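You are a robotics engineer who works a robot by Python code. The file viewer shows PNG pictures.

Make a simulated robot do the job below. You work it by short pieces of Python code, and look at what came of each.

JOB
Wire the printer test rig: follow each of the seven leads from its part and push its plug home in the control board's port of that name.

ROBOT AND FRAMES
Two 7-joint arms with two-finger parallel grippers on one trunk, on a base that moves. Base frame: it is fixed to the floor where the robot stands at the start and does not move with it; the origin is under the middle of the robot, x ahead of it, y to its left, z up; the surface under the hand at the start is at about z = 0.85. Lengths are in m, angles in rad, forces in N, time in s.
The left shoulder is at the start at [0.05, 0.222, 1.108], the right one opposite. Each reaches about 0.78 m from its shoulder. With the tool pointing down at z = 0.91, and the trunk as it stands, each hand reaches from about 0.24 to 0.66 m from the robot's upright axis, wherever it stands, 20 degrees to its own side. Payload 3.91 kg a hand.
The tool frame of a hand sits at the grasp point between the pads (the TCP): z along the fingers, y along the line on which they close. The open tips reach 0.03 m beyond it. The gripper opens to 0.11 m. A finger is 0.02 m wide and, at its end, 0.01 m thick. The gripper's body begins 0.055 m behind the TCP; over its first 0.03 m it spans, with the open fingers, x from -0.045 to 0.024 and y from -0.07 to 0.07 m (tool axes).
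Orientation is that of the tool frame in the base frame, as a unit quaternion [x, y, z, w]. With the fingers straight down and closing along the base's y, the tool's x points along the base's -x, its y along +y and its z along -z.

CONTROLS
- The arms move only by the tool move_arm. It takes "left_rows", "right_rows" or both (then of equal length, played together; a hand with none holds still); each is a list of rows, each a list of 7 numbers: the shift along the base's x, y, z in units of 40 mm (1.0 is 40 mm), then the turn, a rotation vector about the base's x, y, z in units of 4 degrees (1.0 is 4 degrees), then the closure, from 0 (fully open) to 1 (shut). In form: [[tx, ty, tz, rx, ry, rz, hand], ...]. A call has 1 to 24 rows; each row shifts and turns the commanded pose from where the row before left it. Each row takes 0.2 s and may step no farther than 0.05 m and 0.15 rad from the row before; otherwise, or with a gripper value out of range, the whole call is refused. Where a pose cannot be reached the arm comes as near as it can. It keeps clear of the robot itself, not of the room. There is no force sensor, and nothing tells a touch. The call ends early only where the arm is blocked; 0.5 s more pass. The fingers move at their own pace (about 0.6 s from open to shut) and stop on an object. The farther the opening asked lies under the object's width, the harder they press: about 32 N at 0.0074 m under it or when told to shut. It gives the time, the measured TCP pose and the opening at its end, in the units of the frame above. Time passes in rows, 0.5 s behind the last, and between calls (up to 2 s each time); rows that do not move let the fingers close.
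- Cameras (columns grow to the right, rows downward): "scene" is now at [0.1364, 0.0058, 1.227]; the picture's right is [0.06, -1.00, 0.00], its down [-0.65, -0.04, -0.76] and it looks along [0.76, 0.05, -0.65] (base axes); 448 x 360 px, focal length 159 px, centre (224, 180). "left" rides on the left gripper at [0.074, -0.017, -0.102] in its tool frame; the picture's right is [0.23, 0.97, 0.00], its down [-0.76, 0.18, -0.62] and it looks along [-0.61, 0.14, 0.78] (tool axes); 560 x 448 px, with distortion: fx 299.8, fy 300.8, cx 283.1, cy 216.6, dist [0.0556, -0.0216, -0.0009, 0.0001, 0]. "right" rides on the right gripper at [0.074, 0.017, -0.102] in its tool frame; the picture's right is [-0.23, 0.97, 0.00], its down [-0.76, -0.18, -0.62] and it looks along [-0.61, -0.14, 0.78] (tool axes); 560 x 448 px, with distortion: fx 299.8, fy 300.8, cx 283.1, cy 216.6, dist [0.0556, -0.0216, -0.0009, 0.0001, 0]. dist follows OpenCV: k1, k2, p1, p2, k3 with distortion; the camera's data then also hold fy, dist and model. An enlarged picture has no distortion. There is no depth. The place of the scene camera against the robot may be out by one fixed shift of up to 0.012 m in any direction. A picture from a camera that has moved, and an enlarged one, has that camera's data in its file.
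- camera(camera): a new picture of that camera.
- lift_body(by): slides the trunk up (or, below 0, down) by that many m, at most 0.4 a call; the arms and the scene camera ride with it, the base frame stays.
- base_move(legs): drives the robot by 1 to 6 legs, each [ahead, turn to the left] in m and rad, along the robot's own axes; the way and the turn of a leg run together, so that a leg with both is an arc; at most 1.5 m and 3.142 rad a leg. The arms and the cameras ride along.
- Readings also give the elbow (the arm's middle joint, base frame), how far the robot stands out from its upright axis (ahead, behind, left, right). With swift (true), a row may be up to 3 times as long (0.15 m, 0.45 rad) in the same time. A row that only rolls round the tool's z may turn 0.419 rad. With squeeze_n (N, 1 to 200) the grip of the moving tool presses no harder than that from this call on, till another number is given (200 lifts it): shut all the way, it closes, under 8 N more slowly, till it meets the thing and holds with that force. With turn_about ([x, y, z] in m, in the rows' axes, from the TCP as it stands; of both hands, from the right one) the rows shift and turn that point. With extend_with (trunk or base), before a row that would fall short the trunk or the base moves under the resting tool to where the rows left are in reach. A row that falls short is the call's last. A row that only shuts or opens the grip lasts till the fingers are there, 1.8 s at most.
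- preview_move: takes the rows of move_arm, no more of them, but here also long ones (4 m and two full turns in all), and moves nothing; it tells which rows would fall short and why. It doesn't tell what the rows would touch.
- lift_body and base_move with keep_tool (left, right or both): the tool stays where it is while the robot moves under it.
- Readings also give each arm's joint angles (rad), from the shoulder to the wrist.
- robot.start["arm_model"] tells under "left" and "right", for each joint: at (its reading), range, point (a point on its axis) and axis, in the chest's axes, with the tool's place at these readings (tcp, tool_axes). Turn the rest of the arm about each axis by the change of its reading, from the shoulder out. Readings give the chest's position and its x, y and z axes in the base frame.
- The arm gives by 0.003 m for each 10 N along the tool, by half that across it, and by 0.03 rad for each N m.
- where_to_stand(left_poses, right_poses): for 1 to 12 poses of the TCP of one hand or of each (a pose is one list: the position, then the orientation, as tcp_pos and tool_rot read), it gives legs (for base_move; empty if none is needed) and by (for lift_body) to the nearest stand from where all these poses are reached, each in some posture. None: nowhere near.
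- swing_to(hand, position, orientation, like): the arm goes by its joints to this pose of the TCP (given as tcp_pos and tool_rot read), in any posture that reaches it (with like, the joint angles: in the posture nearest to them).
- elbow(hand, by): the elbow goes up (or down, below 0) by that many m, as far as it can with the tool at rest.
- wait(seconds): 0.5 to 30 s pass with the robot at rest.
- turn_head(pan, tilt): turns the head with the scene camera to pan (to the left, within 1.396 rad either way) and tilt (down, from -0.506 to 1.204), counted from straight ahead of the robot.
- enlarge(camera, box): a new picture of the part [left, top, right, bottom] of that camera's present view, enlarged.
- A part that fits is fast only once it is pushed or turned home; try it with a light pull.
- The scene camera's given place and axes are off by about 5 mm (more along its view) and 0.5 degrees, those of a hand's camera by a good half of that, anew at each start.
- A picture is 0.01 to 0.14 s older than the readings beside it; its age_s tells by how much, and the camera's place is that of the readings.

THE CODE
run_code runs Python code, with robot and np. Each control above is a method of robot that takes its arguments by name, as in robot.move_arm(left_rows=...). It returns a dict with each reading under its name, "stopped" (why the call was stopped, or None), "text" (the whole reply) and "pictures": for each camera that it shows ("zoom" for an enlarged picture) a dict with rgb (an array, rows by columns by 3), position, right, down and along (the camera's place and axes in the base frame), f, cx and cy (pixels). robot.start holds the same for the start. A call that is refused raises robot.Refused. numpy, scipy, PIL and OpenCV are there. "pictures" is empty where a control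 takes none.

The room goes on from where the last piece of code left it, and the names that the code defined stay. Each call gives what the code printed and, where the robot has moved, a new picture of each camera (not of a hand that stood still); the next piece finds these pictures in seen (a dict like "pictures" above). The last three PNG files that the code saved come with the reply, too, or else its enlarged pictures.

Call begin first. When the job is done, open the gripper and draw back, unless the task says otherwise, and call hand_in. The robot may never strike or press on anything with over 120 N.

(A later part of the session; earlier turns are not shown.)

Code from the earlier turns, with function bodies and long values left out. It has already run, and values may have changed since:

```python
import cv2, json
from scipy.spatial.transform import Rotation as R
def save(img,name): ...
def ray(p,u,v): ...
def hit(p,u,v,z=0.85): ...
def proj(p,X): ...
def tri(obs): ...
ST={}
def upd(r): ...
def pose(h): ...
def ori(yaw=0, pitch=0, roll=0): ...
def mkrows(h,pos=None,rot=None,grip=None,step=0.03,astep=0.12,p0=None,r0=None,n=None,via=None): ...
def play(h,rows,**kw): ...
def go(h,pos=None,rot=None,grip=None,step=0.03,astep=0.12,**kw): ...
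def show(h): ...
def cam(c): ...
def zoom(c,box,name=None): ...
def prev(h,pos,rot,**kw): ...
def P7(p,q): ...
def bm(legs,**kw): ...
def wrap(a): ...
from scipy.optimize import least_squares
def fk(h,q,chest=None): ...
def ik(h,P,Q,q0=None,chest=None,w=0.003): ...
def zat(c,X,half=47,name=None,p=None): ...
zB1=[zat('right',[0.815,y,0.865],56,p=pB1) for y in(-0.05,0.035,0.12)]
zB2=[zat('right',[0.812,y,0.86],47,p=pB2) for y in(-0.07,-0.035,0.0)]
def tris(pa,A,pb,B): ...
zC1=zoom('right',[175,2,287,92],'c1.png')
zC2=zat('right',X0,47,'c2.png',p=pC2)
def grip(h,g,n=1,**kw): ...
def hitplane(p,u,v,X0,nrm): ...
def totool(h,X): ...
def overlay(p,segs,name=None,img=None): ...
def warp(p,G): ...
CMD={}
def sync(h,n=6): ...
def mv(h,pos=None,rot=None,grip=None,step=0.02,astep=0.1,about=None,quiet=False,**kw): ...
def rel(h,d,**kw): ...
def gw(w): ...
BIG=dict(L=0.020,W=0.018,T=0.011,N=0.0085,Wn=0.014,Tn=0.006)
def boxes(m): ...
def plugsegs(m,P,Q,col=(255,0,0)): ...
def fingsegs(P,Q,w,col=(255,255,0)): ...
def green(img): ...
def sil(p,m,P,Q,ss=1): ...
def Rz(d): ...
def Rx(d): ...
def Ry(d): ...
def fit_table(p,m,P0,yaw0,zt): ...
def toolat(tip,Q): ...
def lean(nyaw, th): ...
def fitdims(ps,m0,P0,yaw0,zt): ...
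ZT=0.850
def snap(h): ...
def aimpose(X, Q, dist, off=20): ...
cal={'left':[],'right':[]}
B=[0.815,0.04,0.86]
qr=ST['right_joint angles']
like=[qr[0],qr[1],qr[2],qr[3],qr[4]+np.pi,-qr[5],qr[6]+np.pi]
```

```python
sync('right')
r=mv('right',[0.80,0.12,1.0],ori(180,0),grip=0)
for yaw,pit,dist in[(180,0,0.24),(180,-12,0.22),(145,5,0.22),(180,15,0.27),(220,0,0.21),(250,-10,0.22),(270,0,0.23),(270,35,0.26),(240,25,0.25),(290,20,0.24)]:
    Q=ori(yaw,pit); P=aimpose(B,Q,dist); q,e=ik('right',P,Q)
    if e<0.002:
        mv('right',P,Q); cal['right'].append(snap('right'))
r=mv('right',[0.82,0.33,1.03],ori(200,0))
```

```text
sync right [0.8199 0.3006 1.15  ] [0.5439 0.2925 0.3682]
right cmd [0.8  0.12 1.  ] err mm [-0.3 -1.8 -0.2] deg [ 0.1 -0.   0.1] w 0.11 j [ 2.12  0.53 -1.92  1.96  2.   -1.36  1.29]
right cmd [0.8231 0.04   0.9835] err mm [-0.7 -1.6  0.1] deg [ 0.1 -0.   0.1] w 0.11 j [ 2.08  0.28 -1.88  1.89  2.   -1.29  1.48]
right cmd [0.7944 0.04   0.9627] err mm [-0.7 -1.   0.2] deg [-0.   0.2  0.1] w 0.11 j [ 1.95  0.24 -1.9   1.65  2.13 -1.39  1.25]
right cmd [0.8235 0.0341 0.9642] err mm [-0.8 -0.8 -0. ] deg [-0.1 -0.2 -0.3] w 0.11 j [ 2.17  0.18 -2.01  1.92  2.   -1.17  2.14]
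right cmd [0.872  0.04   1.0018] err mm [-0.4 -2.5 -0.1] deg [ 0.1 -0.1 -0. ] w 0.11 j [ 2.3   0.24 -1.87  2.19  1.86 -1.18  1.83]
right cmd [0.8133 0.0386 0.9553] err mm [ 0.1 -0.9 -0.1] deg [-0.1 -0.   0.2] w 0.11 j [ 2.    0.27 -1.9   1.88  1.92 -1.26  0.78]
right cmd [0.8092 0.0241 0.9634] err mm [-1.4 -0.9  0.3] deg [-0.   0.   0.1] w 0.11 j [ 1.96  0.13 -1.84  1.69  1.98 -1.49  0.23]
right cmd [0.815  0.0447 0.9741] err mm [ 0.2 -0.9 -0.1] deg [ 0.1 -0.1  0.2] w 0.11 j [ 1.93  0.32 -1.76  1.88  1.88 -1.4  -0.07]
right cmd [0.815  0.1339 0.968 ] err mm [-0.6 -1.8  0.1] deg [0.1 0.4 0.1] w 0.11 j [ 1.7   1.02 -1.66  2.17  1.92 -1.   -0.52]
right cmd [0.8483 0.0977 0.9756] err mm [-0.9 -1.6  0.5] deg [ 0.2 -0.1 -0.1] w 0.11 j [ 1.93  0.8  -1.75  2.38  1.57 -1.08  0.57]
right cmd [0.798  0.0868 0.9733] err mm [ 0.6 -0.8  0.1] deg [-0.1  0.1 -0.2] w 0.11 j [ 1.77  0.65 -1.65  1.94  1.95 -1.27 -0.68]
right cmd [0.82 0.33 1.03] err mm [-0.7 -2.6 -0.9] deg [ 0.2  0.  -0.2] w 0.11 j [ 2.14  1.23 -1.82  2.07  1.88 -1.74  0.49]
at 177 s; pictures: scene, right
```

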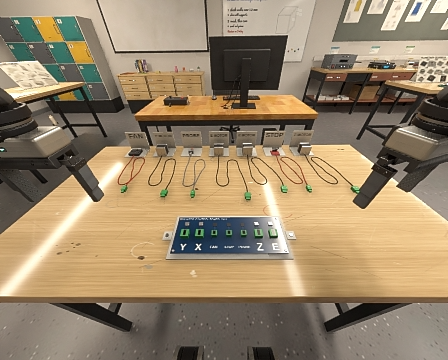

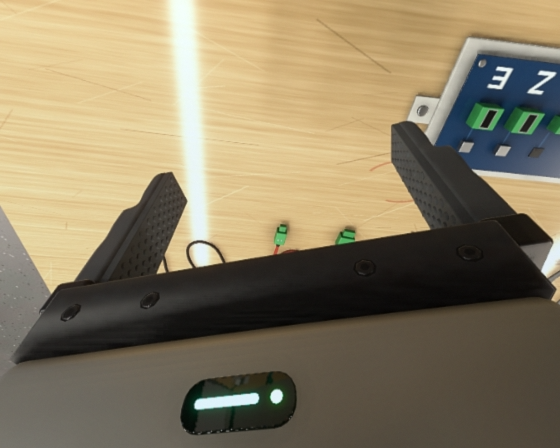

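```python
xs=np.arange(0.74,0.89,0.0004); ys=np.arange(-0.13,0.21,0.0004); ZB=0.860
GB=np.stack([*np.meshgrid(xs,ys,indexing='ij'),np.full((len(xs),len(ys)),ZB)],-1)
def gmask(h):
    m=np.full((448,560),255,np.uint8)
    if h=='right': poly=[(0,275),(70,275),(115,205),(160,168),(192,195),(165,265),(415,225),(386,150),(392,117),(420,120),(515,210),(560,210),(560,448),(0,448)]
    else: poly=[(0,215),(50,208),(115,148),(160,122),(180,130),(180,170),(140,228),(398,270),(372,200),(390,172),(412,180),(490,285),(560,300),(560,448),(0,448)]
    cv2.fillPoly(m,[np.array(poly,np.int32)],0); return cv2.erode(m,np.ones((7,7),np.uint8),borderValue=0)
def rect(p):
    g=cv2.cvtColor(warp(p,GB),cv2.COLOR_RGB2GRAY); m=warp(dict(p,rgb=gmask(p['hand'])),GB)==255
    return g,m
allp=cal['right']+cal['left']; RS=[rect(p) for p in allp]
ref,mref=RS[0]
save(np.vstack([ref,RS[10][0]]),'m.png')
```

```text
at 177 s; pictures: m.png
```

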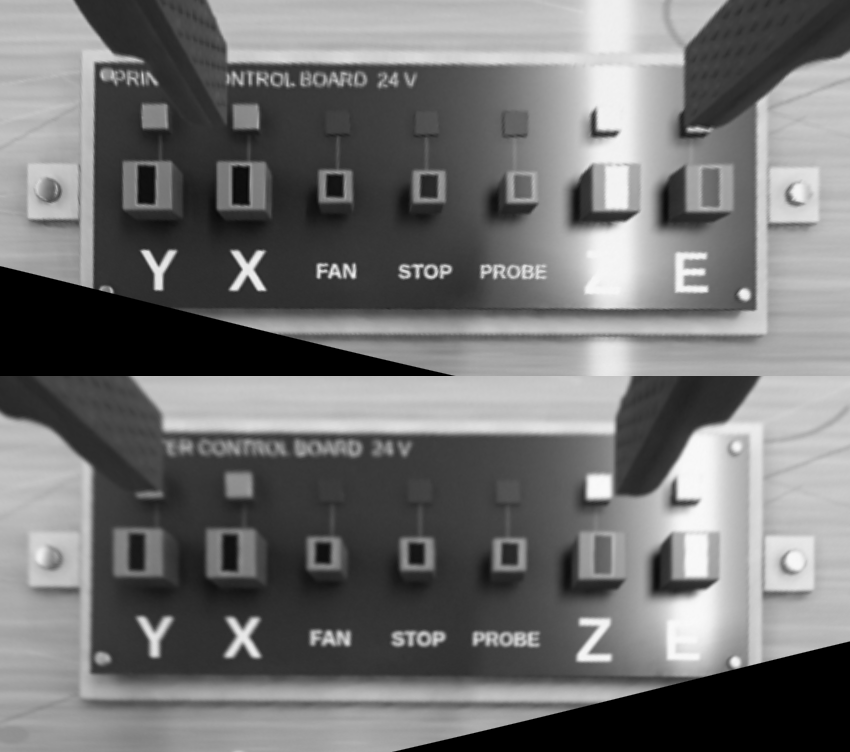

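```python
def hp(g): g=g.astype(np.float32); return cv2.GaussianBlur(g,(0,0),1.2)-cv2.GaussianBlur(g,(0,0),6)
pat=[(0,158,270,26,26),(0,247,270,26,26),(0,336,271,26,14),(0,425,271,32,14),(0,513,271,38,14),(10,594,264,26,26),(0,691,271,26,26),(0,338,79,32,10),(0,398,79,26,10),(0,265,79,30,10)]
TP=[hp(RS[i][0])[v-b:v+b+1,u-a:u+a+1] for i,u,v,a,b in pat]
def match(g,m,S=22,thr=0.75):
    H=hp(g); out={}
    for k,((i,u,v,a,b),T) in enumerate(zip(pat,TP)):
        sub=H[max(v-b-S,0):v+b+S+1,u-a-S:u+a+S+1]; c=cv2.matchTemplate(sub,T,cv2.TM_CCOEFF_NORMED)
        _,mx,_,(x,y)=cv2.minMaxLoc(c)
        if mx<thr or x in(0,c.shape[1]-1) or y in(0,c.shape[0]-1): continue
        dx=0.5*(c[y,x-1]-c[y,x+1])/(c[y,x-1]-2*mx+c[y,x+1]); dy=0.5*(c[y-1,x]-c[y+1,x])/(c[y-1,x]-2*mx+c[y+1,x])
        U=u-S+x+dx; V=max(v-b-S,0)+b+y+dy
        if not m[int(V)-b:int(V)+b,int(U)-a:int(U)+a].all(): continue
        out[k]=np.array([xs[0]+V*0.0004,ys[0]+U*0.0004,ZB])
    return out
OBS=[]
for j,(p,(g,m)) in enumerate(zip(allp,RS)):
    o=match(g,m); print(j,list(o))
    for k,X in o.items(): OBS.append((j,k,proj(p,X)[0]))
def camR(p): 
    M=np.stack([p['right'],p['down'],p['along']],1); return R.from_matrix(M)
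def setcam(p,pos,Rc):
    M=Rc.as_matrix(); return dict(p,position=np.array(pos),right=M[:,0],down=M[:,1],along=M[:,2])
def corr(p,he,dp=np.zeros(6)):
    Rc=camR(p); pos=np.array(p['position'])+Rc.apply(he[:3]/1000)+dp[:3]/1000
    return setcam(p,pos,R.from_rotvec(dp[3:]/1000)*Rc*R.from_rotvec(he[3:]/1000))
X0=np.array([[xs[0]+v*0.0004,ys[0]+u*0.0004] for i,u,v,a,b in pat]); nP=len(pat)
def unpack(x): return x[:6],x[6:12],x[12],x[13:13+2*nP].reshape(-1,2),x[13+2*nP:].reshape(-1,6)
def res(x):
    hr,hl,dz,dX,dp=unpack(x); X=np.c_[X0+dX/1000,np.full(nP,ZB+dz/1000)]; out=[]
    for j,p in enumerate(allp):
        oo=[o for o in OBS if o[0]==j]
        if oo: out.append(((proj(corr(p,hr if j<10 else hl,dp[j]),X[[o[1] for o in oo]])-np.array([o[2] for o in oo]))/0.25).ravel())
    out+= [(dp/np.array([.6,.6,.6,1,1,1])).ravel(),hr/np.array([3,3,4,6,6,6]),hl/np.array([3,3,4,6,6,6])]
    return np.concatenate(out)
s=least_squares(res,np.zeros(13+2*nP+6*len(allp)),loss='soft_l1',diff_step=None,x_scale=1.0)
hr,hl,dz,dX,dp=unpack(s.x); sd=np.sqrt(np.diag(np.linalg.inv(s.jac.T@s.jac)))
print('right',hr,sd[:6]);print('left',hl,sd[6:12]);print('z',ZB+dz/1000,sd[12]);print('rms px',np.sqrt((s.fun[:2*len(OBS)]**2).mean())*0.25);print(dp.round(1))
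```

```text
0 [1, 2, 3, 4, 6, 7, 8]
1 [1, 2, 3, 4, 5, 6, 7, 8]
2 [2, 3, 5, 7, 8, 9]
3 [0, 1, 2, 3, 4, 6, 7, 8, 9]
4 [2, 3, 4, 7, 8, 9]
5 [0, 1, 2, 3, 4, 7, 8, 9]
6 [0, 1, 2, 3, 4, 7, 8, 9]
7 [0, 1, 2, 4, 5, 7, 9]
8 [1, 2, 3, 4, 7, 8, 9]
9 [0, 1, 2, 3, 4, 7, 8, 9]
10 [0, 1, 2, 3, 4, 5, 6, 7, 8, 9]
11 [0, 1, 2, 3, 4, 5, 7, 8, 9]
12 [1, 2, 3, 4, 7, 8, 9]
13 [0, 1, 2, 3, 4, 5, 7, 8, 9]
14 [2, 3, 4, 7, 8, 9]
15 [2, 3, 4, 5, 6, 7, 8, 9]
16 [2, 3, 4, 5, 6, 7, 8, 9]
17 [1, 2, 3, 5, 6, 7, 8, 9]
18 [2, 3, 4, 5, 7, 8]
19 [2, 3, 4, 5, 6, 7, 8]
right [ 1.4828  0.9467 -3.9428 -4.4361  1.0665 -1.3619] [0.5353 1.1135 2.3159 1.4027 2.3549 1.9666]
left [-1.6188 -0.4489 -5.6981 -3.6605  4.5061 -3.1301] [0.5602 1.062  2.3476 1.2625 2.4217 1.9281]
z 0.8612743860882559 0.7563933665535026
rms px 0.055805675184991216
[[-1.3  0.3 -0.4  0.2  0.2  0.3]
 [ 1.3 -0.5  0.2 -0.2 -0.4 -0.9]
 [ 0.3 -0.1  0.3 -0.  -0.1 -0.1]
 [ 0.  -0.5 -0.8 -0.1 -0.2  0.6]
 [-0.4  0.6  0.6  0.1  0.3 -0.3]
 [-0.1 -0.9  0.5 -0.5  0.1 -0. ]
 [-0.3 -0.3  0.  -0.1  0.3 -0.1]
 [ 0.3  0.  -0.1  0.1  0.1  0.4]
 [ 0.2 -0.4 -0.3  0.1 -0.2  0.4]
 [-0.2  0.2 -0.2 -0.   0.1 -0.3]
 [ 0.2  0.3  1.1  0.2  0.1 -0.3]
 [ 0.2  0.4 -0.   0.2 -0.1  1.7]
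 [ 0.5  0.2  0.3 -0.  -0.3 -0.7]
 [-0.  -0.6  0.5 -0.5  0.6  0.2]
 [ 0.1  0.4 -0.   0.1  0.  -0.8]
 [ 0.   0.5 -1.4  0.1 -0.1  0.6]
 [-0.3  0.3 -0.5  0.   0.2  0.3]
 [-0.2  0.3 -0.1 -0.3  0.2 -0.2]
 [-0.2 -0.1 -0.1 -0.1 -0.   0.3]
 [ 0.  -0.6 -0.1 -0.1 -0.1 -0.1]]
at 177 s; pictures: none, as the robot has not moved
```

```python
xt=np.arange(0.62,0.93,0.0005); yt=np.arange(-0.28,0.34,0.0005)
GT=np.stack([*np.meshgrid(xt,yt,indexing='ij'),np.full((len(xt),len(yt)),ZT)],-1)
def hp2(g): g=np.log(g.astype(np.float32)+5); return cv2.GaussianBlur(g,(0,0),1.3)-cv2.GaussianBlur(g,(0,0),4)
free=np.ones(GT.shape[:2],bool)
free&=~((GT[...,0]>0.745)&(GT[...,0]<0.885)&(GT[...,1]>-0.135)&(GT[...,1]<0.215))
free&=GT[...,0]>0.70
TS=[]
for j,p in enumerate(allp):
    pc=corr(p,hr if j<10 else hl,dp[j]); g=warp(pc,GT)[...,2]; m=(warp(dict(pc,rgb=gmask(p['hand'])),GT)==255)&free&(g<225)
    TS.append((hp2(g),cv2.erode(m.astype(np.uint8),np.ones((41,41),np.uint8),borderValue=0),pc))
feats=[];OB2=[]
for j in[0,3,4,6,2,10,13,14,16]:
    H,m,pc=TS[j]; c=cv2.goodFeaturesToTrack(H,12,0.1,30,mask=m,blockSize=15)
    if c is None: continue
    for u,v in c[:,0].astype(int):
        if any(abs(u-a)+abs(v-b)<25 for a,b in feats): continue
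        T=H[v-15:v+16,u-15:u+16]; oo=[]
        for jj,(H2,m2,pc2) in enumerate(TS):
            if not m2[v,u] or v<24 or u<24: continue
            cc=cv2.matchTemplate(H2[v-23:v+24,u-23:u+24],T,cv2.TM_CCOEFF_NORMED); _,mx,_,(x,y)=cv2.minMaxLoc(cc)
            if mx<0.8 or x in(0,cc.shape[1]-1) or y in(0,cc.shape[0]-1): continue
            dx=0.5*(cc[y,x-1]-cc[y,x+1])/(cc[y,x-1]-2*mx+cc[y,x+1]); dy=0.5*(cc[y-1,x]-cc[y+1,x])/(cc[y-1,x]-2*mx+cc[y+1,x])
            oo.append((jj,len(feats),proj(pc2,[xt[0]+(v-8+y+dy)*0.0005,yt[0]+(u-8+x+dx)*0.0005,ZT])[0]))
        if len(oo)>=3: feats.append((u,v));OB2+=oo
print(len(feats),len(OB2))
XT0=np.array([[xt[v],yt[u]] for u,v in feats]); n1=len(s.x)
def res2(x):
    hr,hl,dz,dX,dp=unpack(x[:n1]); X=np.c_[XT0+x[n1:].reshape(-1,2)/1000,np.full(len(XT0),ZT)]; out=[]
    for j,p in enumerate(allp):
        oo=[o for o in OB2 if o[0]==j]
        if oo: out.append(((proj(corr(p,hr if j<10 else hl,dp[j]),X[[o[1] for o in oo]])-np.array([o[2] for o in oo]))/0.3).ravel())
    return np.concatenate(out+[res(x[:n1])])
s2=least_squares(res2,np.r_[s.x,np.zeros(2*len(feats))],loss='soft_l1',max_nfev=25)
hr,hl,dz,dX,dp=unpack(s2.x[:n1]); sd=np.sqrt(np.diag(np.linalg.inv(s2.jac.T@s2.jac)))
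print('right',hr,sd[:6]);print('left',hl,sd[6:12]);print('z',ZB+dz/1000,sd[12]);print('rms px',np.sqrt((s2.fun[:2*len(OB2)]**2).mean())*0.3)
HE={'right':hr.copy(),'left':hl.copy()}
# ports from the earlier close pictures
c=lambda p:corr(p,hr)
print('Y');cY=tris(c(zB1[0]),[(426,112),(503,94),(480,246),(407,263)],c(zB2[0]),[(196,87),(315,58),(325,300),(215,326)])
print('FAN');cF=tris(c(zB1[1]),[(477,125),(544,110),(549,196),(485,210)],c(zB2[2]),[(114,159),(216,135),(258,266),(163,290)])
print(fitdims([c(zC1),c(zC2)],BIG,[0.6838,0.1028],-2,0.85))
```

```text
code23:11: RuntimeWarning: overflow encountered in cast
  uv=proj(p,G.reshape(-1,3)).reshape(G.shape[0],G.shape[1],2).astype(np.float32)
28 181
right [ 1.6582  2.0014 -5.1945 -3.73    0.7142 -2.3884] [0.4094 0.8427 2.2042 0.7544 1.5539 1.2459]
left [-1.6106  0.4874 -6.8731 -2.9129  4.778  -3.9451] [0.399  0.8224 2.2135 0.8317 1.4808 1.289 ]
z 0.8620391451738123 0.13974652762516246
rms px 0.4971472398695298
Y
   [ 0.8257 -0.0642  0.8776] 0.09
   [ 0.8256 -0.0726  0.8777] 0.06
   [ 0.8094 -0.0724  0.8783] 0.01
   [ 0.8094 -0.0641  0.878 ] 0.03
FAN
   [0.8225 0.007  0.8762] 0.1
   [ 0.8223 -0.0015  0.8759] 0.04
   [ 0.812  -0.0014  0.8764] 0.07
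   [0.8121 0.0069 0.8765] 0.06
({'L': np.float64(0.01885), 'W': np.float64(0.01814), 'T': np.float64(0.01204), 'N': np.float64(0.00832), 'Wn': np.float64(0.01352), 'Tn': np.float64(0.00569)}, array([-1.1535,  0.1369,  1.0422, -0.1773, -0.4803, -0.3058,  0.078 , -0.0802, -1.5518, -0.3172, -0.8711]))
at 177 s; pictures: none, as the robot has not moved
```

```python
extra={'left':[],'right':[]}
for h,sg in(('right',1),('left',-1)):
    for P in[(0.82,0.04+sg*0.13,0.98),(0.80,0.04+sg*0.04,0.93),(0.84,0.04-sg*0.02,0.93),(0.80,0.04-sg*0.09,0.97),(0.85,0.04-sg*0.06,1.08),(0.82,0.04+sg*0.08,1.10),(0.86,0.04+sg*0.16,1.04)]:
        mv(h,P,ori(180,0),quiet=True); extra[h].append(snap(h))
    mv(h,[0.82,0.03+sg*0.3,1.03],ori(180,0))
allp=cal['right']+cal['left']+extra['right']+extra['left']
OBS=[]
for j,p in enumerate(allp):
    pc=corr(p,HE[p['hand']]); ZB=0.862; GB[...,2]=ZB
    g,m=rect(pc); o=match(g,m)
    for k,X in o.items(): OBS.append((j,k,proj(pc,X)[0]))
print(len(OBS))
def res(x):
    hr,hl,dz,dX,dp=unpack(x); X=np.c_[X0+dX/1000,np.full(nP,ZB+dz/1000)]; out=[]
    for j,p in enumerate(allp):
        oo=[o for o in OBS if o[0]==j]
        if oo: out.append(((proj(corr(p,hr if p['hand']=='right' else hl,dp[j]),X[[o[1] for o in oo]])-np.array([o[2] for o in oo]))/0.12).ravel())
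    out+= [(dp/np.array([.6,.6,.6,1,1,1])).ravel(),hr/np.array([3,3,4,6,6,6]),hl/np.array([3,3,4,6,6,6])]
    return np.concatenate(out)
s=least_squares(res,np.r_[hr,hl,np.zeros(1+2*nP+6*len(allp))],loss='soft_l1',max_nfev=30)
hr,hl,dz,dX,dp=unpack(s.x); sd=np.sqrt(np.diag(np.linalg.inv(s.jac.T@s.jac)))
print('right',hr,sd[:6]);print('left',hl,sd[6:12]);print('z',ZB+dz/1000,sd[12]);print('rms px',np.sqrt((s.fun[:2*len(OBS)]**2).mean())*0.12)
print(X0+dX/1000); print(dp.std(0))
HE={'right':hr.copy(),'left':hl.copy()}; LAB=np.c_[X0+dX/1000,np.full(nP,ZB+dz/1000)]
```

```text
right cmd [0.82 0.33 1.03] err mm [ 1.3 -1.7  0.4] deg [-0.3  0.  -0.1] w 0.11 j [ 1.98  1.24 -1.62  2.07  1.85 -1.8   0.85]
left cmd [ 0.82 -0.27  1.03] err mm [ 1.8 -1.3  0.4] deg [-0.2 -0.2 -0.1] w 0.1097 j [ 1.82  1.25 -1.44  2.08  1.83 -1.86  0.87]
247
right [ 1.8023  1.0796 -4.8455 -4.4656  0.1062 -2.2031] [0.2987 0.6336 0.6878 0.7026 1.1207 1.0433]
left [-1.578  -0.206  -6.7658 -3.9805  4.2904 -3.6571] [0.3178 0.6009 0.7002 0.6627 1.1634 1.0267]
z 0.861289015401746 0.6905003395876634
rms px 0.048491056040789175
[[ 0.8469 -0.0693]
 [ 0.8468 -0.0332]
 [ 0.847   0.0028]
 [ 0.847   0.0389]
 [ 0.8468  0.0745]
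 [ 0.8474  0.1108]
 [ 0.8467  0.1469]
 [ 0.7691  0.0034]
 [ 0.7689  0.0278]
 [ 0.7691 -0.0262]]
[0.5403 0.4601 0.5152 0.3595 0.4273 0.8027]
at 206 s; pictures: scene, right
```

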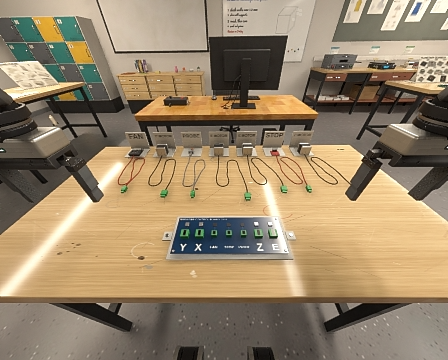

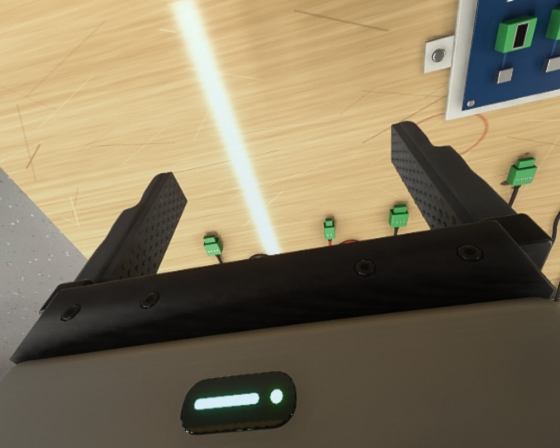

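```python
BIG=dict(L=0.019,W=0.018,T=0.012,N=0.0082,Wn=0.0135,Tn=0.0057)
def blend(h,a=0.3):
    P,Q=pose(h); P0,Q0=CMD[h]; CMD[h]=(P0+a*(P-P0),R.from_rotvec(a*(Q*Q0.inv()).as_rotvec())*Q0)
def fm(h,pos=None,rot=None,**kw):
    r=mv(h,pos,rot,**kw); blend(h); return r
def fix(p,h,usecmd=True):
    pc=corr(p,HE[h]); 
    if usecmd: pc['position']=pc['position']+(CMD[h][0]-pose(h)[0])
    pc['hand']=h; pc['tool']=((CMD[h][0] if usecmd else pose(h)[0]).copy(),pose(h)[1]); pc['w']=ST[h+'_width']; return pc
def look(h,X,half=47,usecmd=True):
    p=fix(cam(h),h,usecmd); z=fix(zat(h,X,half,p=p),h,usecmd); return p,z
def blob(p,X):
    m=green(p['rgb']).astype(np.uint8); n,lab,st,cen=cv2.connectedComponentsWithStats(m)
    uv=proj(p,X)[0]; c=[i for i in range(1,n) if st[i,4]>60]
    i=min(c,key=lambda i:np.linalg.norm(cen[i]-uv)); return hit(p,*cen[i],ZT+0.007)
def findplug(h,X,m,yaw0,name='fit.png'):
    p=fix(cam(h),h); C=blob(p,X); z=fix(zat(h,C,47,p=p),h)
    best=None
    for y0 in(yaw0-25,yaw0,yaw0+25):
        o=fit_table(z,m,C+Rz(y0).apply([0.0065,0,0]),y0,ZT)
        if best is None or o[2]<best[2]: best=o
    P,yaw,e=best; print('plug',P,round(yaw,1),'misfit',round(e,3))
    overlay(z,plugsegs(m,P,Rz(yaw))+fingsegs(*z['tool'],z['w']),name); return P,yaw
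fm('left',[0.74,0.0,0.99],lean(0,0),grip=gw(0.04))
fm('left',[0.675,0.10,0.95]); fm('left',[0.665,0.10,0.91])
PE,yE=findplug('left',[0.675,0.103,0.857],BIG,0)
```

```text
left cmd [0.74 0.   0.99] err mm [ 1.2 -1.4 -0.5] deg [-0.3 -0.1  0. ] w 0.0393 j [ 1.77  0.33 -1.57  1.61  1.76 -1.63  1.28]
left cmd [0.675 0.1   0.95 ] err mm [ 1.6 -0.7 -0.7] deg [-0.1 -0.2  0. ] w 0.0393 j [ 1.67 -0.1  -1.6   0.97  1.68 -1.6   1.07]
left cmd [0.665 0.1   0.91 ] err mm [ 2.1  1.1 -2.1] deg [-0.1 -0.1 -0.1] w 0.0393 j [ 1.62 -0.12 -1.67  0.91  1.68 -1.52  1.03]
plug [0.6817 0.1004 0.856 ] -1.6 misfit 0.051
at 212 s; pictures: scene, left, fit.png
```

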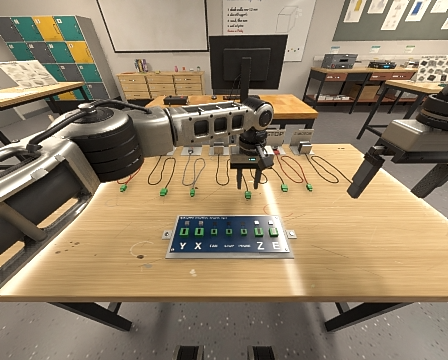

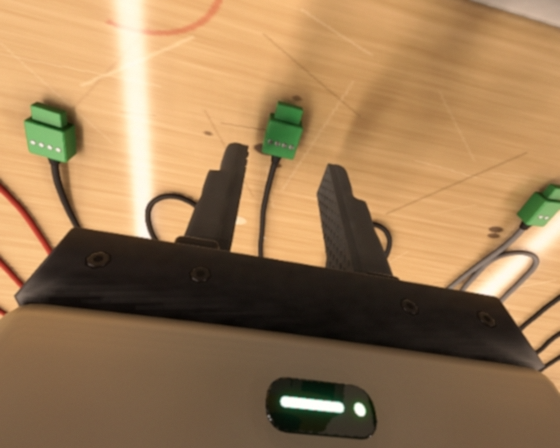

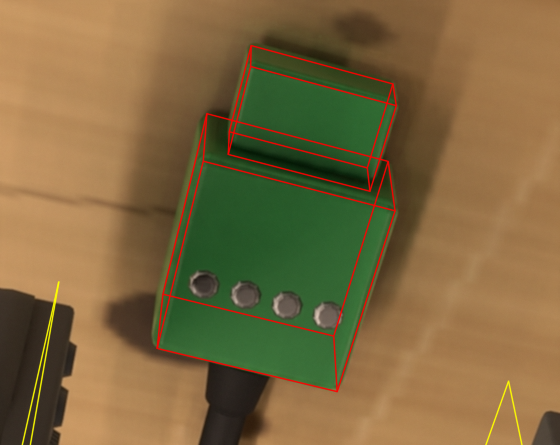

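```python
P,Q=CMD['left']
p,z=look('left',P+Q.apply([0,0,0.02]),75)
overlay(z,fingsegs(*z['tool'],z['w']),'f1.png')
raw=corr(z,-HE['left'])
overlay(raw,fingsegs(*z['tool'],z['w']),'f2.png');
```

```text
at 212 s; pictures: f1.png, f2.png
```

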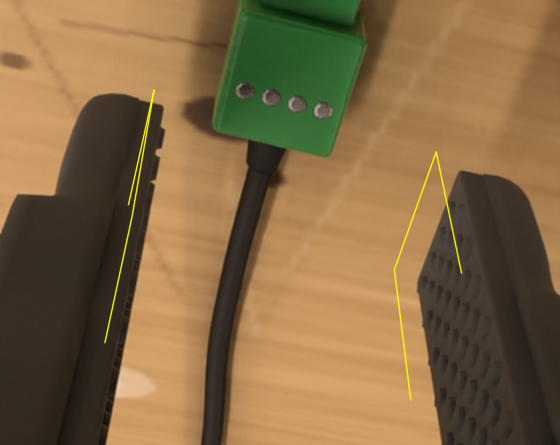

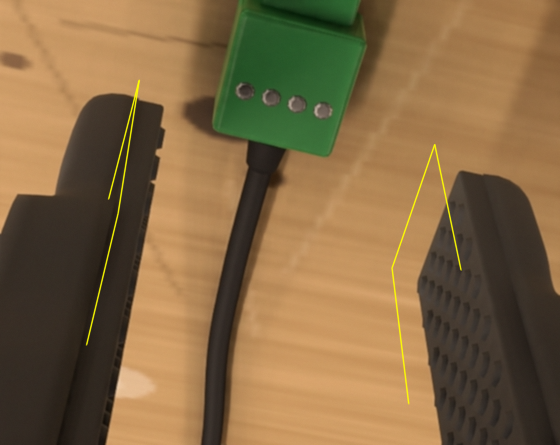

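```python
Q=ori(265,45); P=aimpose([0.668,0.10,0.87],Q,0.31,15); print(P,P+Q.apply([0,0,0.03]),ik('right',P,Q))
fm('right',P+[0.04,0.03,0.05],Q); fm('right',P,Q)
Pl,Ql=pose('left')
p,zr=look('right',Pl+Ql.apply([0,-0.02,0.025]),47,usecmd=False)
overlay(zr,fingsegs(Pl,Ql,ST['left_width']+0.014)+plugsegs(BIG,PE,Rz(yE)),'f1.png')
p,z=look('right',CMD['right'][0]+CMD['right'][1].apply([0,0.055,0.025]),47)
overlay(z,fingsegs(*z['tool'],z['w']),'f2.png')
p,z=look('right',CMD['right'][0]+CMD['right'][1].apply([0,-0.055,0.025]),47)
overlay(z,fingsegs(*z['tool'],z['w']),'f3.png');
```

```text
[0.6806 0.2435 1.0052] [0.6787 0.2223 0.984 ] (array([ 1.5105,  1.0182, -1.3516,  1.5142,  2.1913, -1.3057, -1.0311]), np.float64(0.00015452508298069401))
right cmd [0.7206 0.2735 1.0552] err mm [ 0.9 -0.8  0.1] deg [-0.1 -0.2 -0.1] w 0.11 j [ 1.7   1.18 -1.49  1.64  2.3  -1.34 -1.02]
right cmd [0.6806 0.2435 1.0052] err mm [ 0.9 -1.1 -0.7] deg [ 0.1 -0.3 -0.1] w 0.11 j [ 1.59  1.03 -1.52  1.53  2.26 -1.22 -1.08]
at 217 s; pictures: scene, right, f1.png, f2.png, f3.png
```

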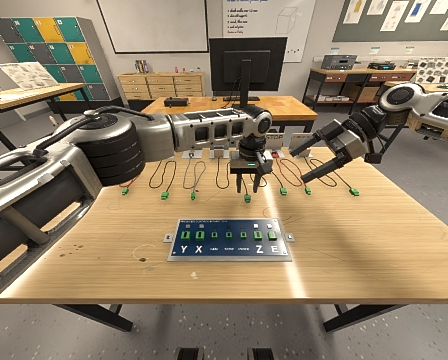

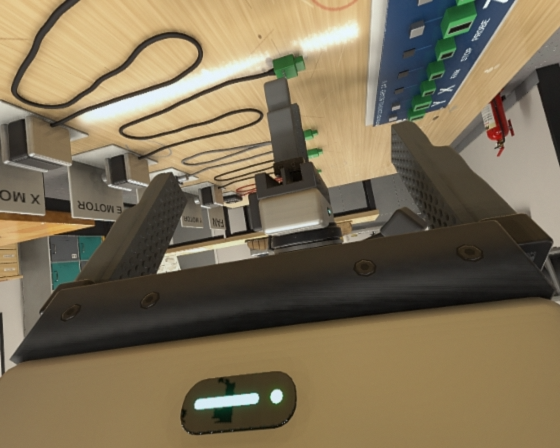

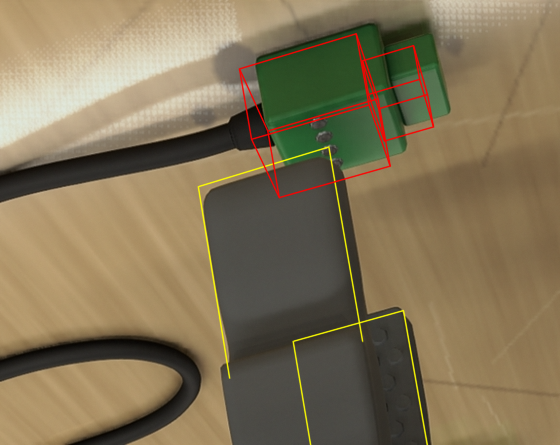

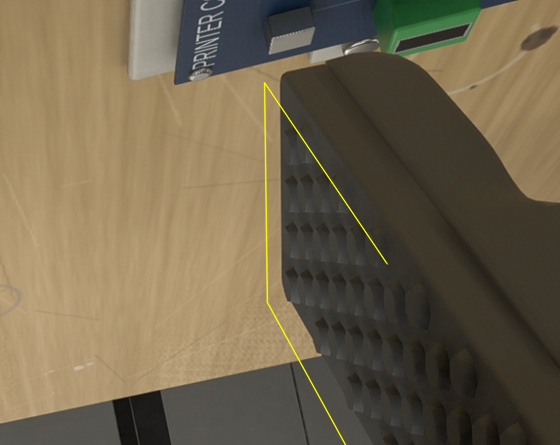

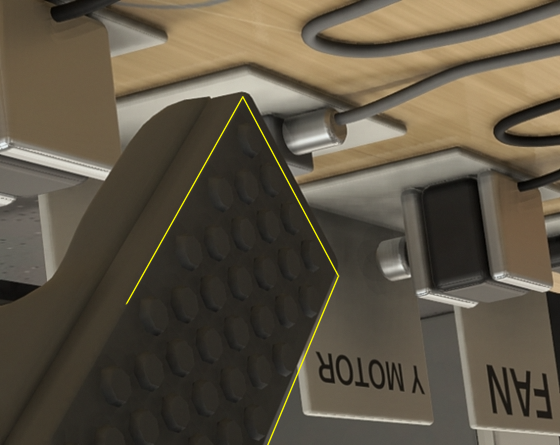

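```python
TOFF={'left':np.array([-0.0004,0.0021,-0.0004]),'right':np.array([0,0.0006,0])}
def tcp_for(h,tip,Q): return np.array(tip)-Q.apply(TOFF[h]+[0,0,0.03])
def vgrasp_pose(h,P,yaw,ztip=0.8522):
    Q=lean(yaw,0); c=P+Rz(yaw).apply([-0.0098,0,0]); c[2]=ztip; return tcp_for(h,c,Q),Q
Pg,Qg=vgrasp_pose('left',PE,yE)
mv('left',Pg+[0,0,0.015],Qg); mv('left',Pg,Qg,step=0.01)
grip('left',1.0); show('left')
p,z=look('left',PE+[-0.005,0,0],60); overlay(z,plugsegs(BIG,PE,Rz(yE)),'f1.png')
p,z=look('right',PE+[-0.005,0,0],47,usecmd=False); save(z['rgb'],'f2.png')
```

```text
left cmd [0.6724 0.1027 0.8968] err mm [ 0.7 -0.8 -0.2] deg [-0.2 -0.2  0.1] w 0.0393 j [ 1.58 -0.12 -1.69  0.94  1.65 -1.48  1.03]
left cmd [0.6724 0.1027 0.8818] err mm [-0.6 -0.9 -0.5] deg [-0.2 -0.2  0.1] w 0.0393 j [ 1.56 -0.12 -1.7   0.94  1.63 -1.46  1.03]
left [0.6718 0.1018 0.8812] [ 0.9999 -0.013   0.002   0.002 ] w 0.0182 j [1.555, -0.122, -1.698, 0.937, 1.634, -1.464, 1.031]
at 219 s; pictures: scene, left, f1.png, f2.png
```

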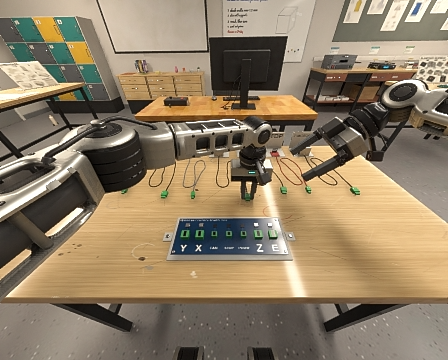

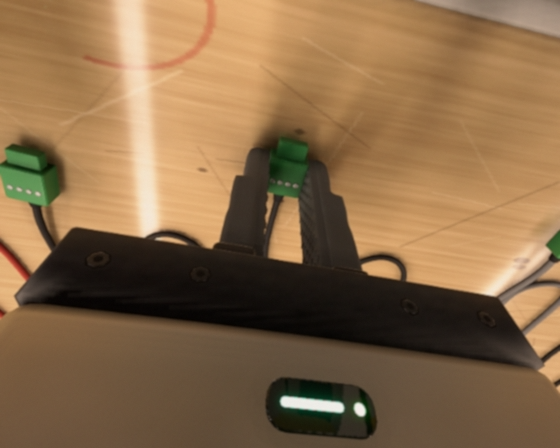

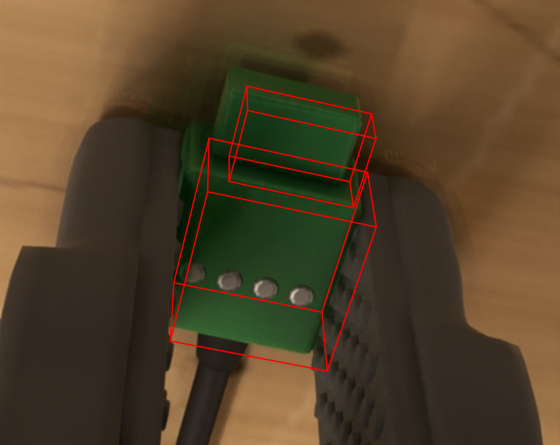

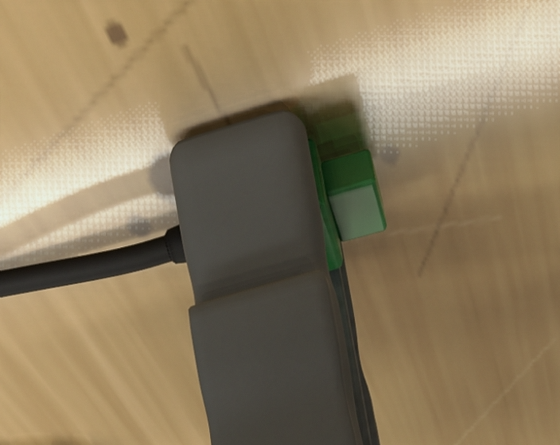

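```python
fm('right',[0.76,0.33,1.03],ori(245,40))
zg=CMD['left'][0][2]
rel('left',[0,0,0.015])
mv('left',[0.69,0.10,zg+0.015],lean(90,0),astep=0.08)
mv('left',[0.69,0.10,zg+0.0003],step=0.008)
p,z=look('left',CMD['left'][0]+[0,0,-0.026],60); save(z['rgb'],'f1.png')
grip('left',gw(0.030))
PE,yE=findplug('left',CMD['left'][0]+[0,0,-0.026],BIG,90,'f2.png')
```

```text
right cmd [0.76 0.33 1.03] err mm [ 0.5 -1.9  0.7] deg [-0.1 -0.1  0. ] w 0.11 j [ 1.68  1.47 -1.46  1.91  2.1  -1.23 -0.72]
left cmd [0.6724 0.1027 0.8968] err mm [ 0.6 -1.   0.4] deg [-0.2 -0.2  0.1] w 0.0182 j [ 1.58 -0.12 -1.68  0.95  1.64 -1.49  1.03]
left cmd [0.69   0.1    0.8968] err mm [ 0.1 -1.8  0.4] deg [ 0.2 -0.2  0. ] w 0.0182 j [ 1.6  -0.07 -1.7   1.08  1.66 -1.47  2.71]
left cmd [0.69   0.1    0.8821] err mm [ 2.1 -0.1  1. ] deg [ 0.2 -0.  -0.1] w 0.0182 j [ 1.57 -0.07 -1.72  1.07  1.65 -1.43  2.71]
plug [0.695  0.1135 0.856 ] 49.5 misfit 0.072
at 227 s; pictures: scene, right, left, f1.png, f2.png
```

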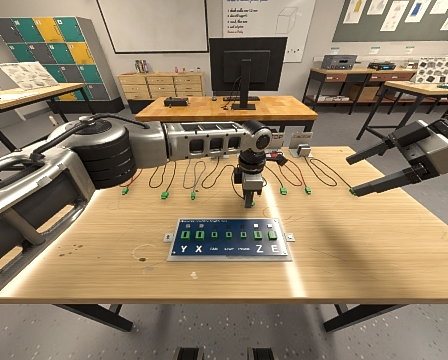

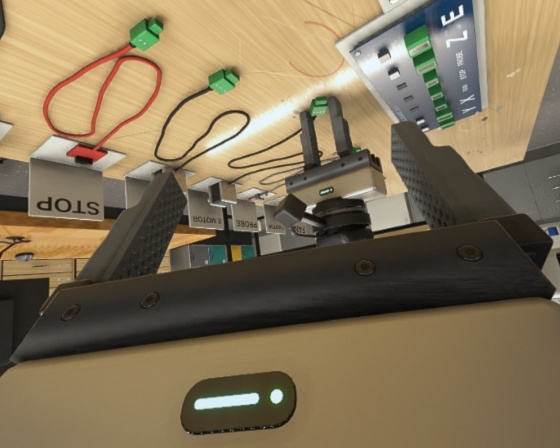

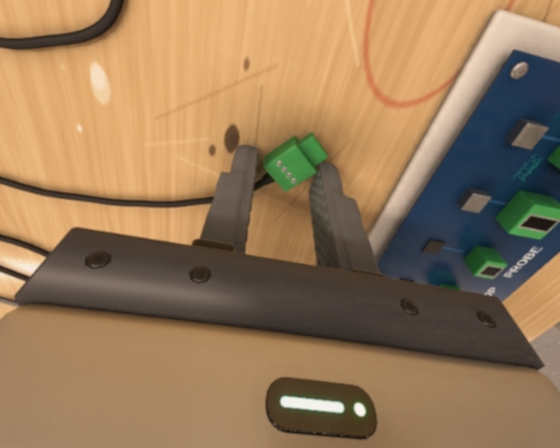

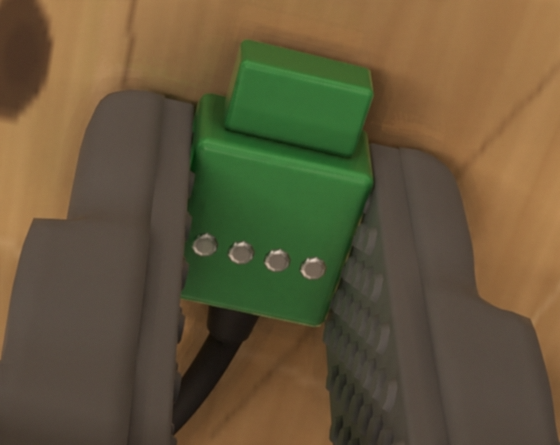

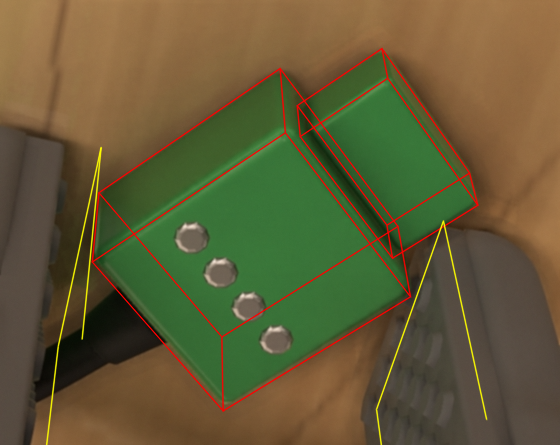

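```python
mv('left',[0.688,0.106,zg+0.001],lean(50,0),grip=gw(0.036),astep=0.08)
rel('left',[-0.004,-0.004,0.028])
PE,yE=findplug('left',PE,BIG,30,'f2.png')
zs=zoom('scene',[170,140,320,240],'f1.png')
```

```text
left cmd [0.688  0.106  0.8828] err mm [ 1.  -0.1  0. ] deg [ 0.1 -0.2 -0. ] w 0.0362 j [ 1.57 -0.1  -1.72  1.03  1.65 -1.44  2.  ]
left cmd [0.684  0.102  0.9108] err mm [-0.2  0.9  0.4] deg [ 0.1 -0.2  0.1] w 0.0362 j [ 1.61 -0.09 -1.69  1.02  1.67 -1.49  1.99]
plug [0.7026 0.1106 0.856 ] 28.0 misfit 0.061
at 230 s; pictures: scene, left, f2.png, f1.png
```

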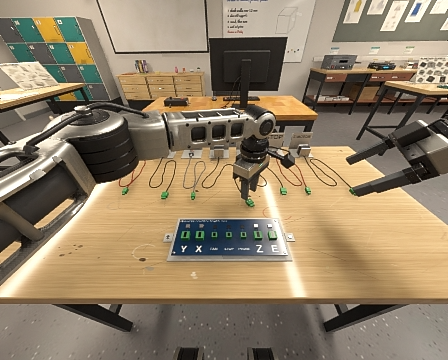

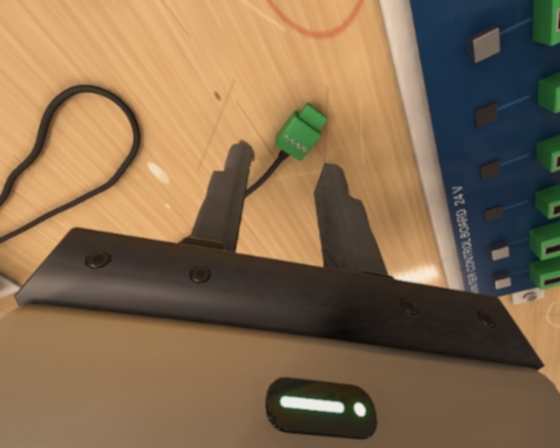

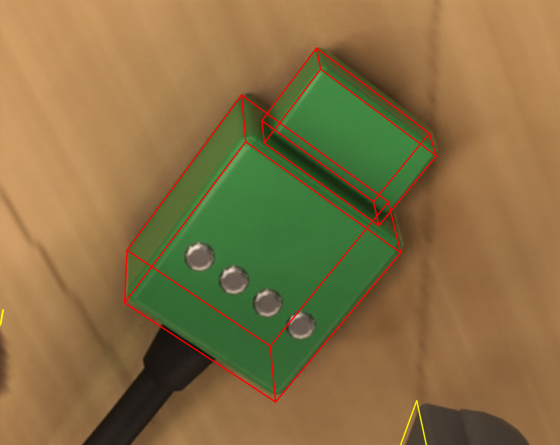

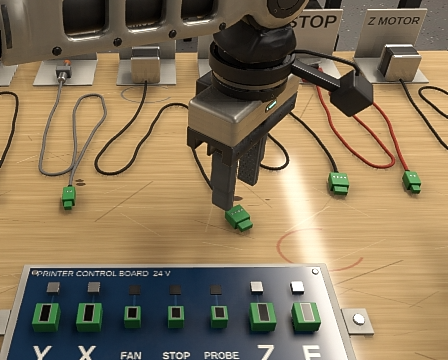

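```python
fm('left',[0.72,0.02,1.0],lean(0,0)); fm('left',[0.80,-0.22,1.03],lean(0,0))
def lgrasp_pose(h,P,yaw,th=55,a=-0.0095,zc=0.0012):
    # lower fingertip corner at (a, zc) in the plug's side plane
    Q=lean(yaw,th); corner=np.array(P)+Rz(yaw).apply([a,0,0]); corner[2]=ZT+zc
    return corner-Q.apply(TOFF[h]+[-0.01,0,0.03]),Q
Pg,Qg=lgrasp_pose('left',PE,yE)
print(robot.where_to_stand(left_poses=[P7(Pg,Qg)])['text'])
Pg2,Qg2=lgrasp_pose('left',[0.66,-0.07,0.856],0)
print(robot.where_to_stand(left_poses=[P7(Pg2,Qg2)])['text'])
Q=ori(300,30); fm('right',[0.88,0.38,1.0],Q)
```

```text
left cmd [0.72 0.02 1.  ] err mm [ 0.2  0.  -0.3] deg [-0.  -0.2  0. ] w 0.0362 j [ 1.74  0.24 -1.55  1.47  1.73 -1.65  1.24]
left cmd [ 0.8  -0.22  1.03] err mm [ 1.  -0.3 -0.3] deg [ 0.1 -0.3  0.1] w 0.0362 j [ 1.78  1.07 -1.43  2.03  1.82 -1.81  1.  ]
legs: [[0.0, -0.785], [0.1061, 0.0], [0.0, 0.524]]
by: -0.1
legs: [[0.0, -1.047]]
by: -0.1
right cmd [0.88 0.38 1.  ] err mm [-1.3  0.8  0.8] deg [-0.   0.3 -0.2] w 0.11 j [ 1.6   1.57 -1.41  1.94  2.17 -1.79 -1.61]
at 238 s; pictures: scene, right, left
```

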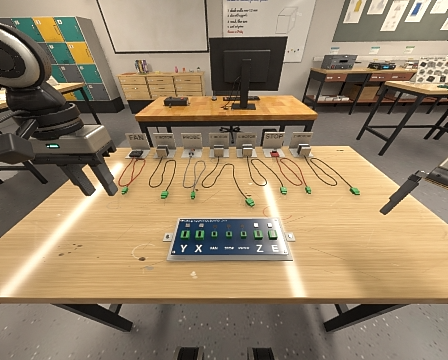

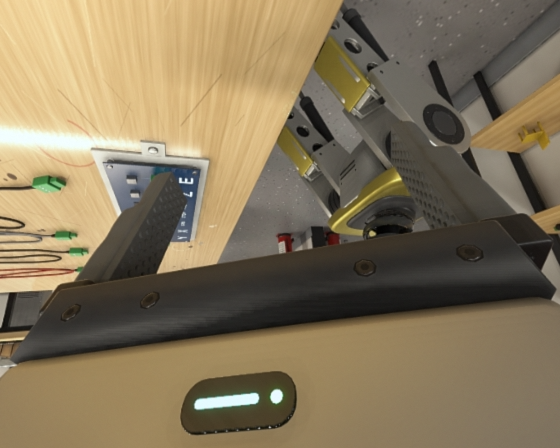

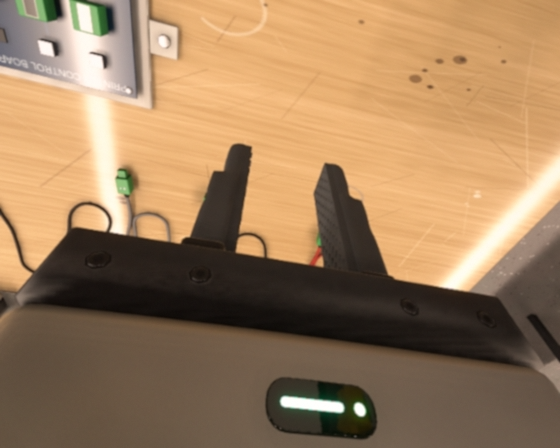

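```python
def ikb(h,P,Q,base,zc=1.108,q0=None):
    Rb=Rz(base[2]); c=np.array([base[0],base[1],zc])
    C=R.from_matrix(np.array(ST['chest axes']).T); c0=np.array(ST['chest position'])
    T=C*Rb.inv()
    return ik(h,c0+T.apply(np.array(P)-c),T*Q,q0=q0)
ps=cam('scene')
PL={}
for nm,uv in dict(FAN=(124,189),Y=(165,194),PROBE=(194,194),E=(249,200),X=(284,188),STOP=(308,189),Z=(355,190)).items():
    PL[nm]=blob(ps,hit(ps,*uv,0.857)) if False else hit(ps,*uv,0.857); print(nm,PL[nm])
print('port E by scene',hit(ps,273,232,0.876),'Y',hit(ps,185,232,0.876))
PL0=dict(FAN=([0.64,-0.30],8),Y=([0.665,-0.165],0),PROBE=([0.665,-0.072],0),E=([0.7026,0.1106],28),X=([0.645,0.222],-5),STOP=([0.645,0.305],-5),Z=([0.65,0.455],10))
qn=[1.9,0.3,-1.7,1.2,2.3,-1.6,0.8]
for h,names,bases in(('left',['FAN','Y','PROBE','E'],[(1.174,0.025,135),(1.12,0.025,150),(1.12,0.025,140)]),('right',['X','STOP','Z'],[(1.174,0.025,225),(1.12,0.025,210),(1.12,0.025,220)])):
  for b in bases:
    for zc in(1.108,1.2):
      out=[]
      for nm in names:
        Pg,Qg=lgrasp_pose(h,PL0[nm][0]+[0.856],PL0[nm][1]); q,e=ikb(h,Pg,Qg,b,zc,qn); out.append(f'{nm} e={e*1000:.0f} q4={q[3]:.2f} q5={q[4]:.2f} q6={q[5]:.2f}')
      print(h,b,zc,' | '.join(out))
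```

```text
FAN [ 0.6383 -0.3134  0.857 ]
Y [ 0.6628 -0.1661  0.857 ]
PROBE [ 0.663  -0.0701  0.857 ]
E [0.6902 0.1088 0.857 ]
X [0.6345 0.2365 0.857 ]
STOP [0.6397 0.3173 0.857 ]
Z [0.6449 0.4752 0.857 ]
port E by scene [0.8161 0.1514 0.876 ] Y [ 0.8156 -0.0685  0.876 ]
left (1.174, 0.025, 135) 1.108 FAN e=15 q4=0.68 q5=2.56 q6=-1.97 | Y e=0 q4=1.11 q5=2.26 q6=-1.99 | PROBE e=0 q4=1.13 q5=2.33 q6=-1.95 | E e=0 q4=1.39 q5=2.62 q6=-1.40
left (1.174, 0.025, 135) 1.2 FAN e=18 q4=0.21 q5=2.78 q6=-1.99 | Y e=0 q4=0.87 q5=2.32 q6=-1.84 | PROBE e=0 q4=0.90 q5=2.37 q6=-1.82 | E e=0 q4=1.20 q5=2.66 q6=-1.33
left (1.12, 0.025, 150) 1.108 FAN e=5 q4=0.87 q5=2.34 q6=-1.99 | Y e=0 q4=1.24 q5=2.27 q6=-1.95 | PROBE e=0 q4=1.21 q5=2.38 q6=-1.88 | E e=0 q4=1.40 q5=2.62 q6=-1.33
left (1.12, 0.025, 150) 1.2 FAN e=0 q4=0.46 q5=2.29 q6=-1.99 | Y e=0 q4=1.03 q5=2.27 q6=-1.81 | PROBE e=0 q4=0.99 q5=2.34 q6=-1.78 | E e=0 q4=1.20 q5=2.58 q6=-1.29
left (1.12, 0.025, 140) 1.108 FAN e=1 q4=0.96 q5=2.41 q6=-1.93 | Y e=0 q4=1.39 q5=2.20 q6=-1.95 | PROBE e=0 q4=1.39 q5=2.35 q6=-1.84 | E e=0 q4=1.58 q5=2.60 q6=-1.26
left (1.12, 0.025, 140) 1.2 FAN e=0 q4=0.66 q5=2.34 q6=-1.89 | Y e=0 q4=1.19 q5=2.28 q6=-1.73 | PROBE e=0 q4=1.19 q5=2.36 q6=-1.68 | E e=0 q4=1.40 q5=2.62 q6=-1.18
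right (1.174, 0.025, 225) 1.108 X e=0 q4=0.93 q5=2.39 q6=-1.99 | STOP e=17 q4=0.81 q5=2.26 q6=-1.99 | Z e=8 q4=0.30 q5=2.23 q6=-1.99
right (1.174, 0.025, 225) 1.2 X e=0 q4=0.63 q5=2.36 q6=-1.93 | STOP e=3 q4=0.31 q5=2.62 q6=-1.99 | Z e=25 q4=0.14 q5=2.18 q6=-1.87
right (1.12, 0.025, 210) 1.108 X e=0 q4=1.10 q5=2.29 q6=-1.99 | STOP e=0 q4=0.99 q5=2.32 q6=-1.99 | Z e=4 q4=0.75 q5=2.00 q6=-1.99
right (1.12, 0.025, 210) 1.2 X e=0 q4=0.86 q5=2.30 q6=-1.86 | STOP e=0 q4=0.72 q5=2.23 q6=-1.92 | Z e=2 q4=0.23 q5=2.00 q6=-1.95
right (1.12, 0.025, 220) 1.108 X e=0 q4=1.25 q5=2.24 q6=-1.97 | STOP e=1 q4=1.13 q5=2.41 q6=-1.88 | Z e=3 q4=0.87 q5=1.88 q6=-1.99
right (1.12, 0.025, 220) 1.2 X e=0 q4=1.04 q5=2.33 q6=-1.77 | STOP e=0 q4=0.88 q5=2.30 q6=-1.83 | Z e=0 q4=0.48 q5=2.16 q6=-1.83
at 238 s; pictures: none, as the robot has not moved
```

```python
fm('right',[0.82,0.30,1.03],ori(200,10))
r=upd(robot.lift_body(by=0.08))
r=bm([[0.05,0]])
if not r['stopped']: r=bm([[0,np.radians(145)-ST['robot x, y, heading'][2]]])
upd(robot.turn_head(pan=0.6,tilt=0.85))
print(ST['chest position'],ST['left_tcp_pos'],ST['right_tcp_pos'])
sync('left',4);sync('right',4)
```

```text
right cmd [0.82 0.3  1.03] err mm [ 1.8 -0.1  0.9] deg [-0.3  0.2  0. ] w 0.11 j [ 1.76  1.28 -1.36  2.21  1.75 -1.7   0.61]
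base [1.1223, 0.0283, 3.139]
base [1.1241, 0.0298, 2.532]
[1.1246, 0.0278, 1.1898] [0.6764, 0.0379, 1.1097] [0.9894, 0.4526, 1.1094]
sync left [0.6756 0.0376 1.1105] [0.6016 0.87   0.7159]
sync right [0.9902 0.4524 1.1099] [0.4301 0.5874 0.6225]
at 253 s; pictures: scene, right, left
```

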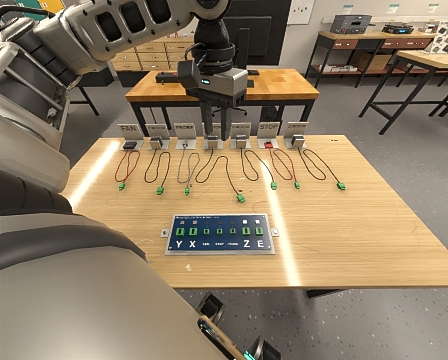

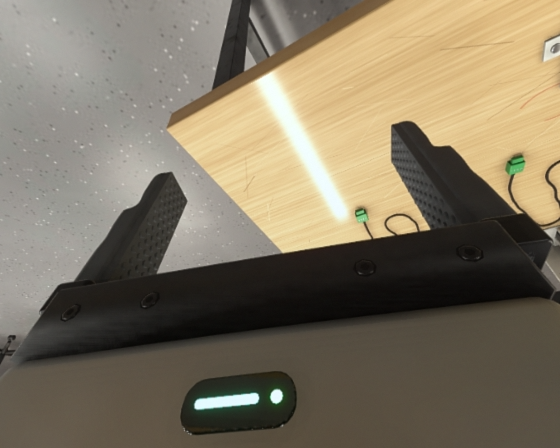

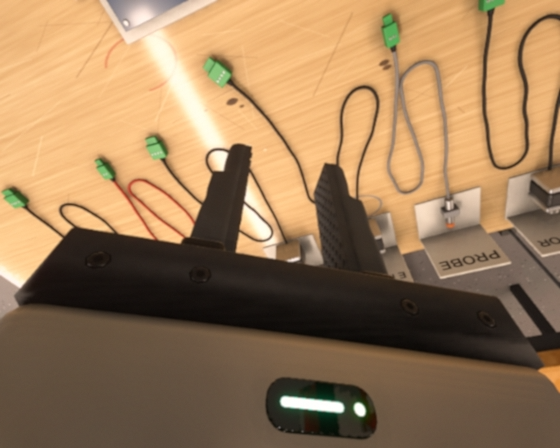

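```python
def pv(h,pos,rot):
    rows=mkrows(h,pos,rot,step=0.04,astep=0.14,p0=CMD[h][0],r0=CMD[h][1])
    t=robot.preview_move(**{h+'_rows':rows[:24]})['text']; print('preview:',t); return t
Pg,Qg=lgrasp_pose('left',PE,yE,a=-0.0115)
pv('left',Pg+[0,0,0.06],Qg)
fm('left',Pg+[0,0,0.06],Qg,grip=gw(0.036))
fm('left',Pg+[0,0,0.02]-Rz(yE).apply([0.012,0,0]),Qg)
PE,yE=findplug('left',PE,BIG,yE,'f2.png')
zs=zoom('scene',[130,140,290,240],'f1.png')
```

```text
preview: every row is in reach
left cmd [0.6753 0.0985 0.9367] err mm [-0.7  0.5 -1.4] deg [ 0.1 -0.1 -0. ] w 0.0362 j [ 1.25  0.96 -1.57  1.44  2.41 -1.38  1.35]
left cmd [0.6647 0.0929 0.8967] err mm [ 0.9  1.  -0.6] deg [ 0.1  0.  -0. ] w 0.0362 j [ 1.18  0.91 -1.58  1.32  2.39 -1.39  1.25]
plug [0.7025 0.1094 0.856 ] 28.2 misfit 0.078
at 257 s; pictures: scene, left, f2.png, f1.png
```

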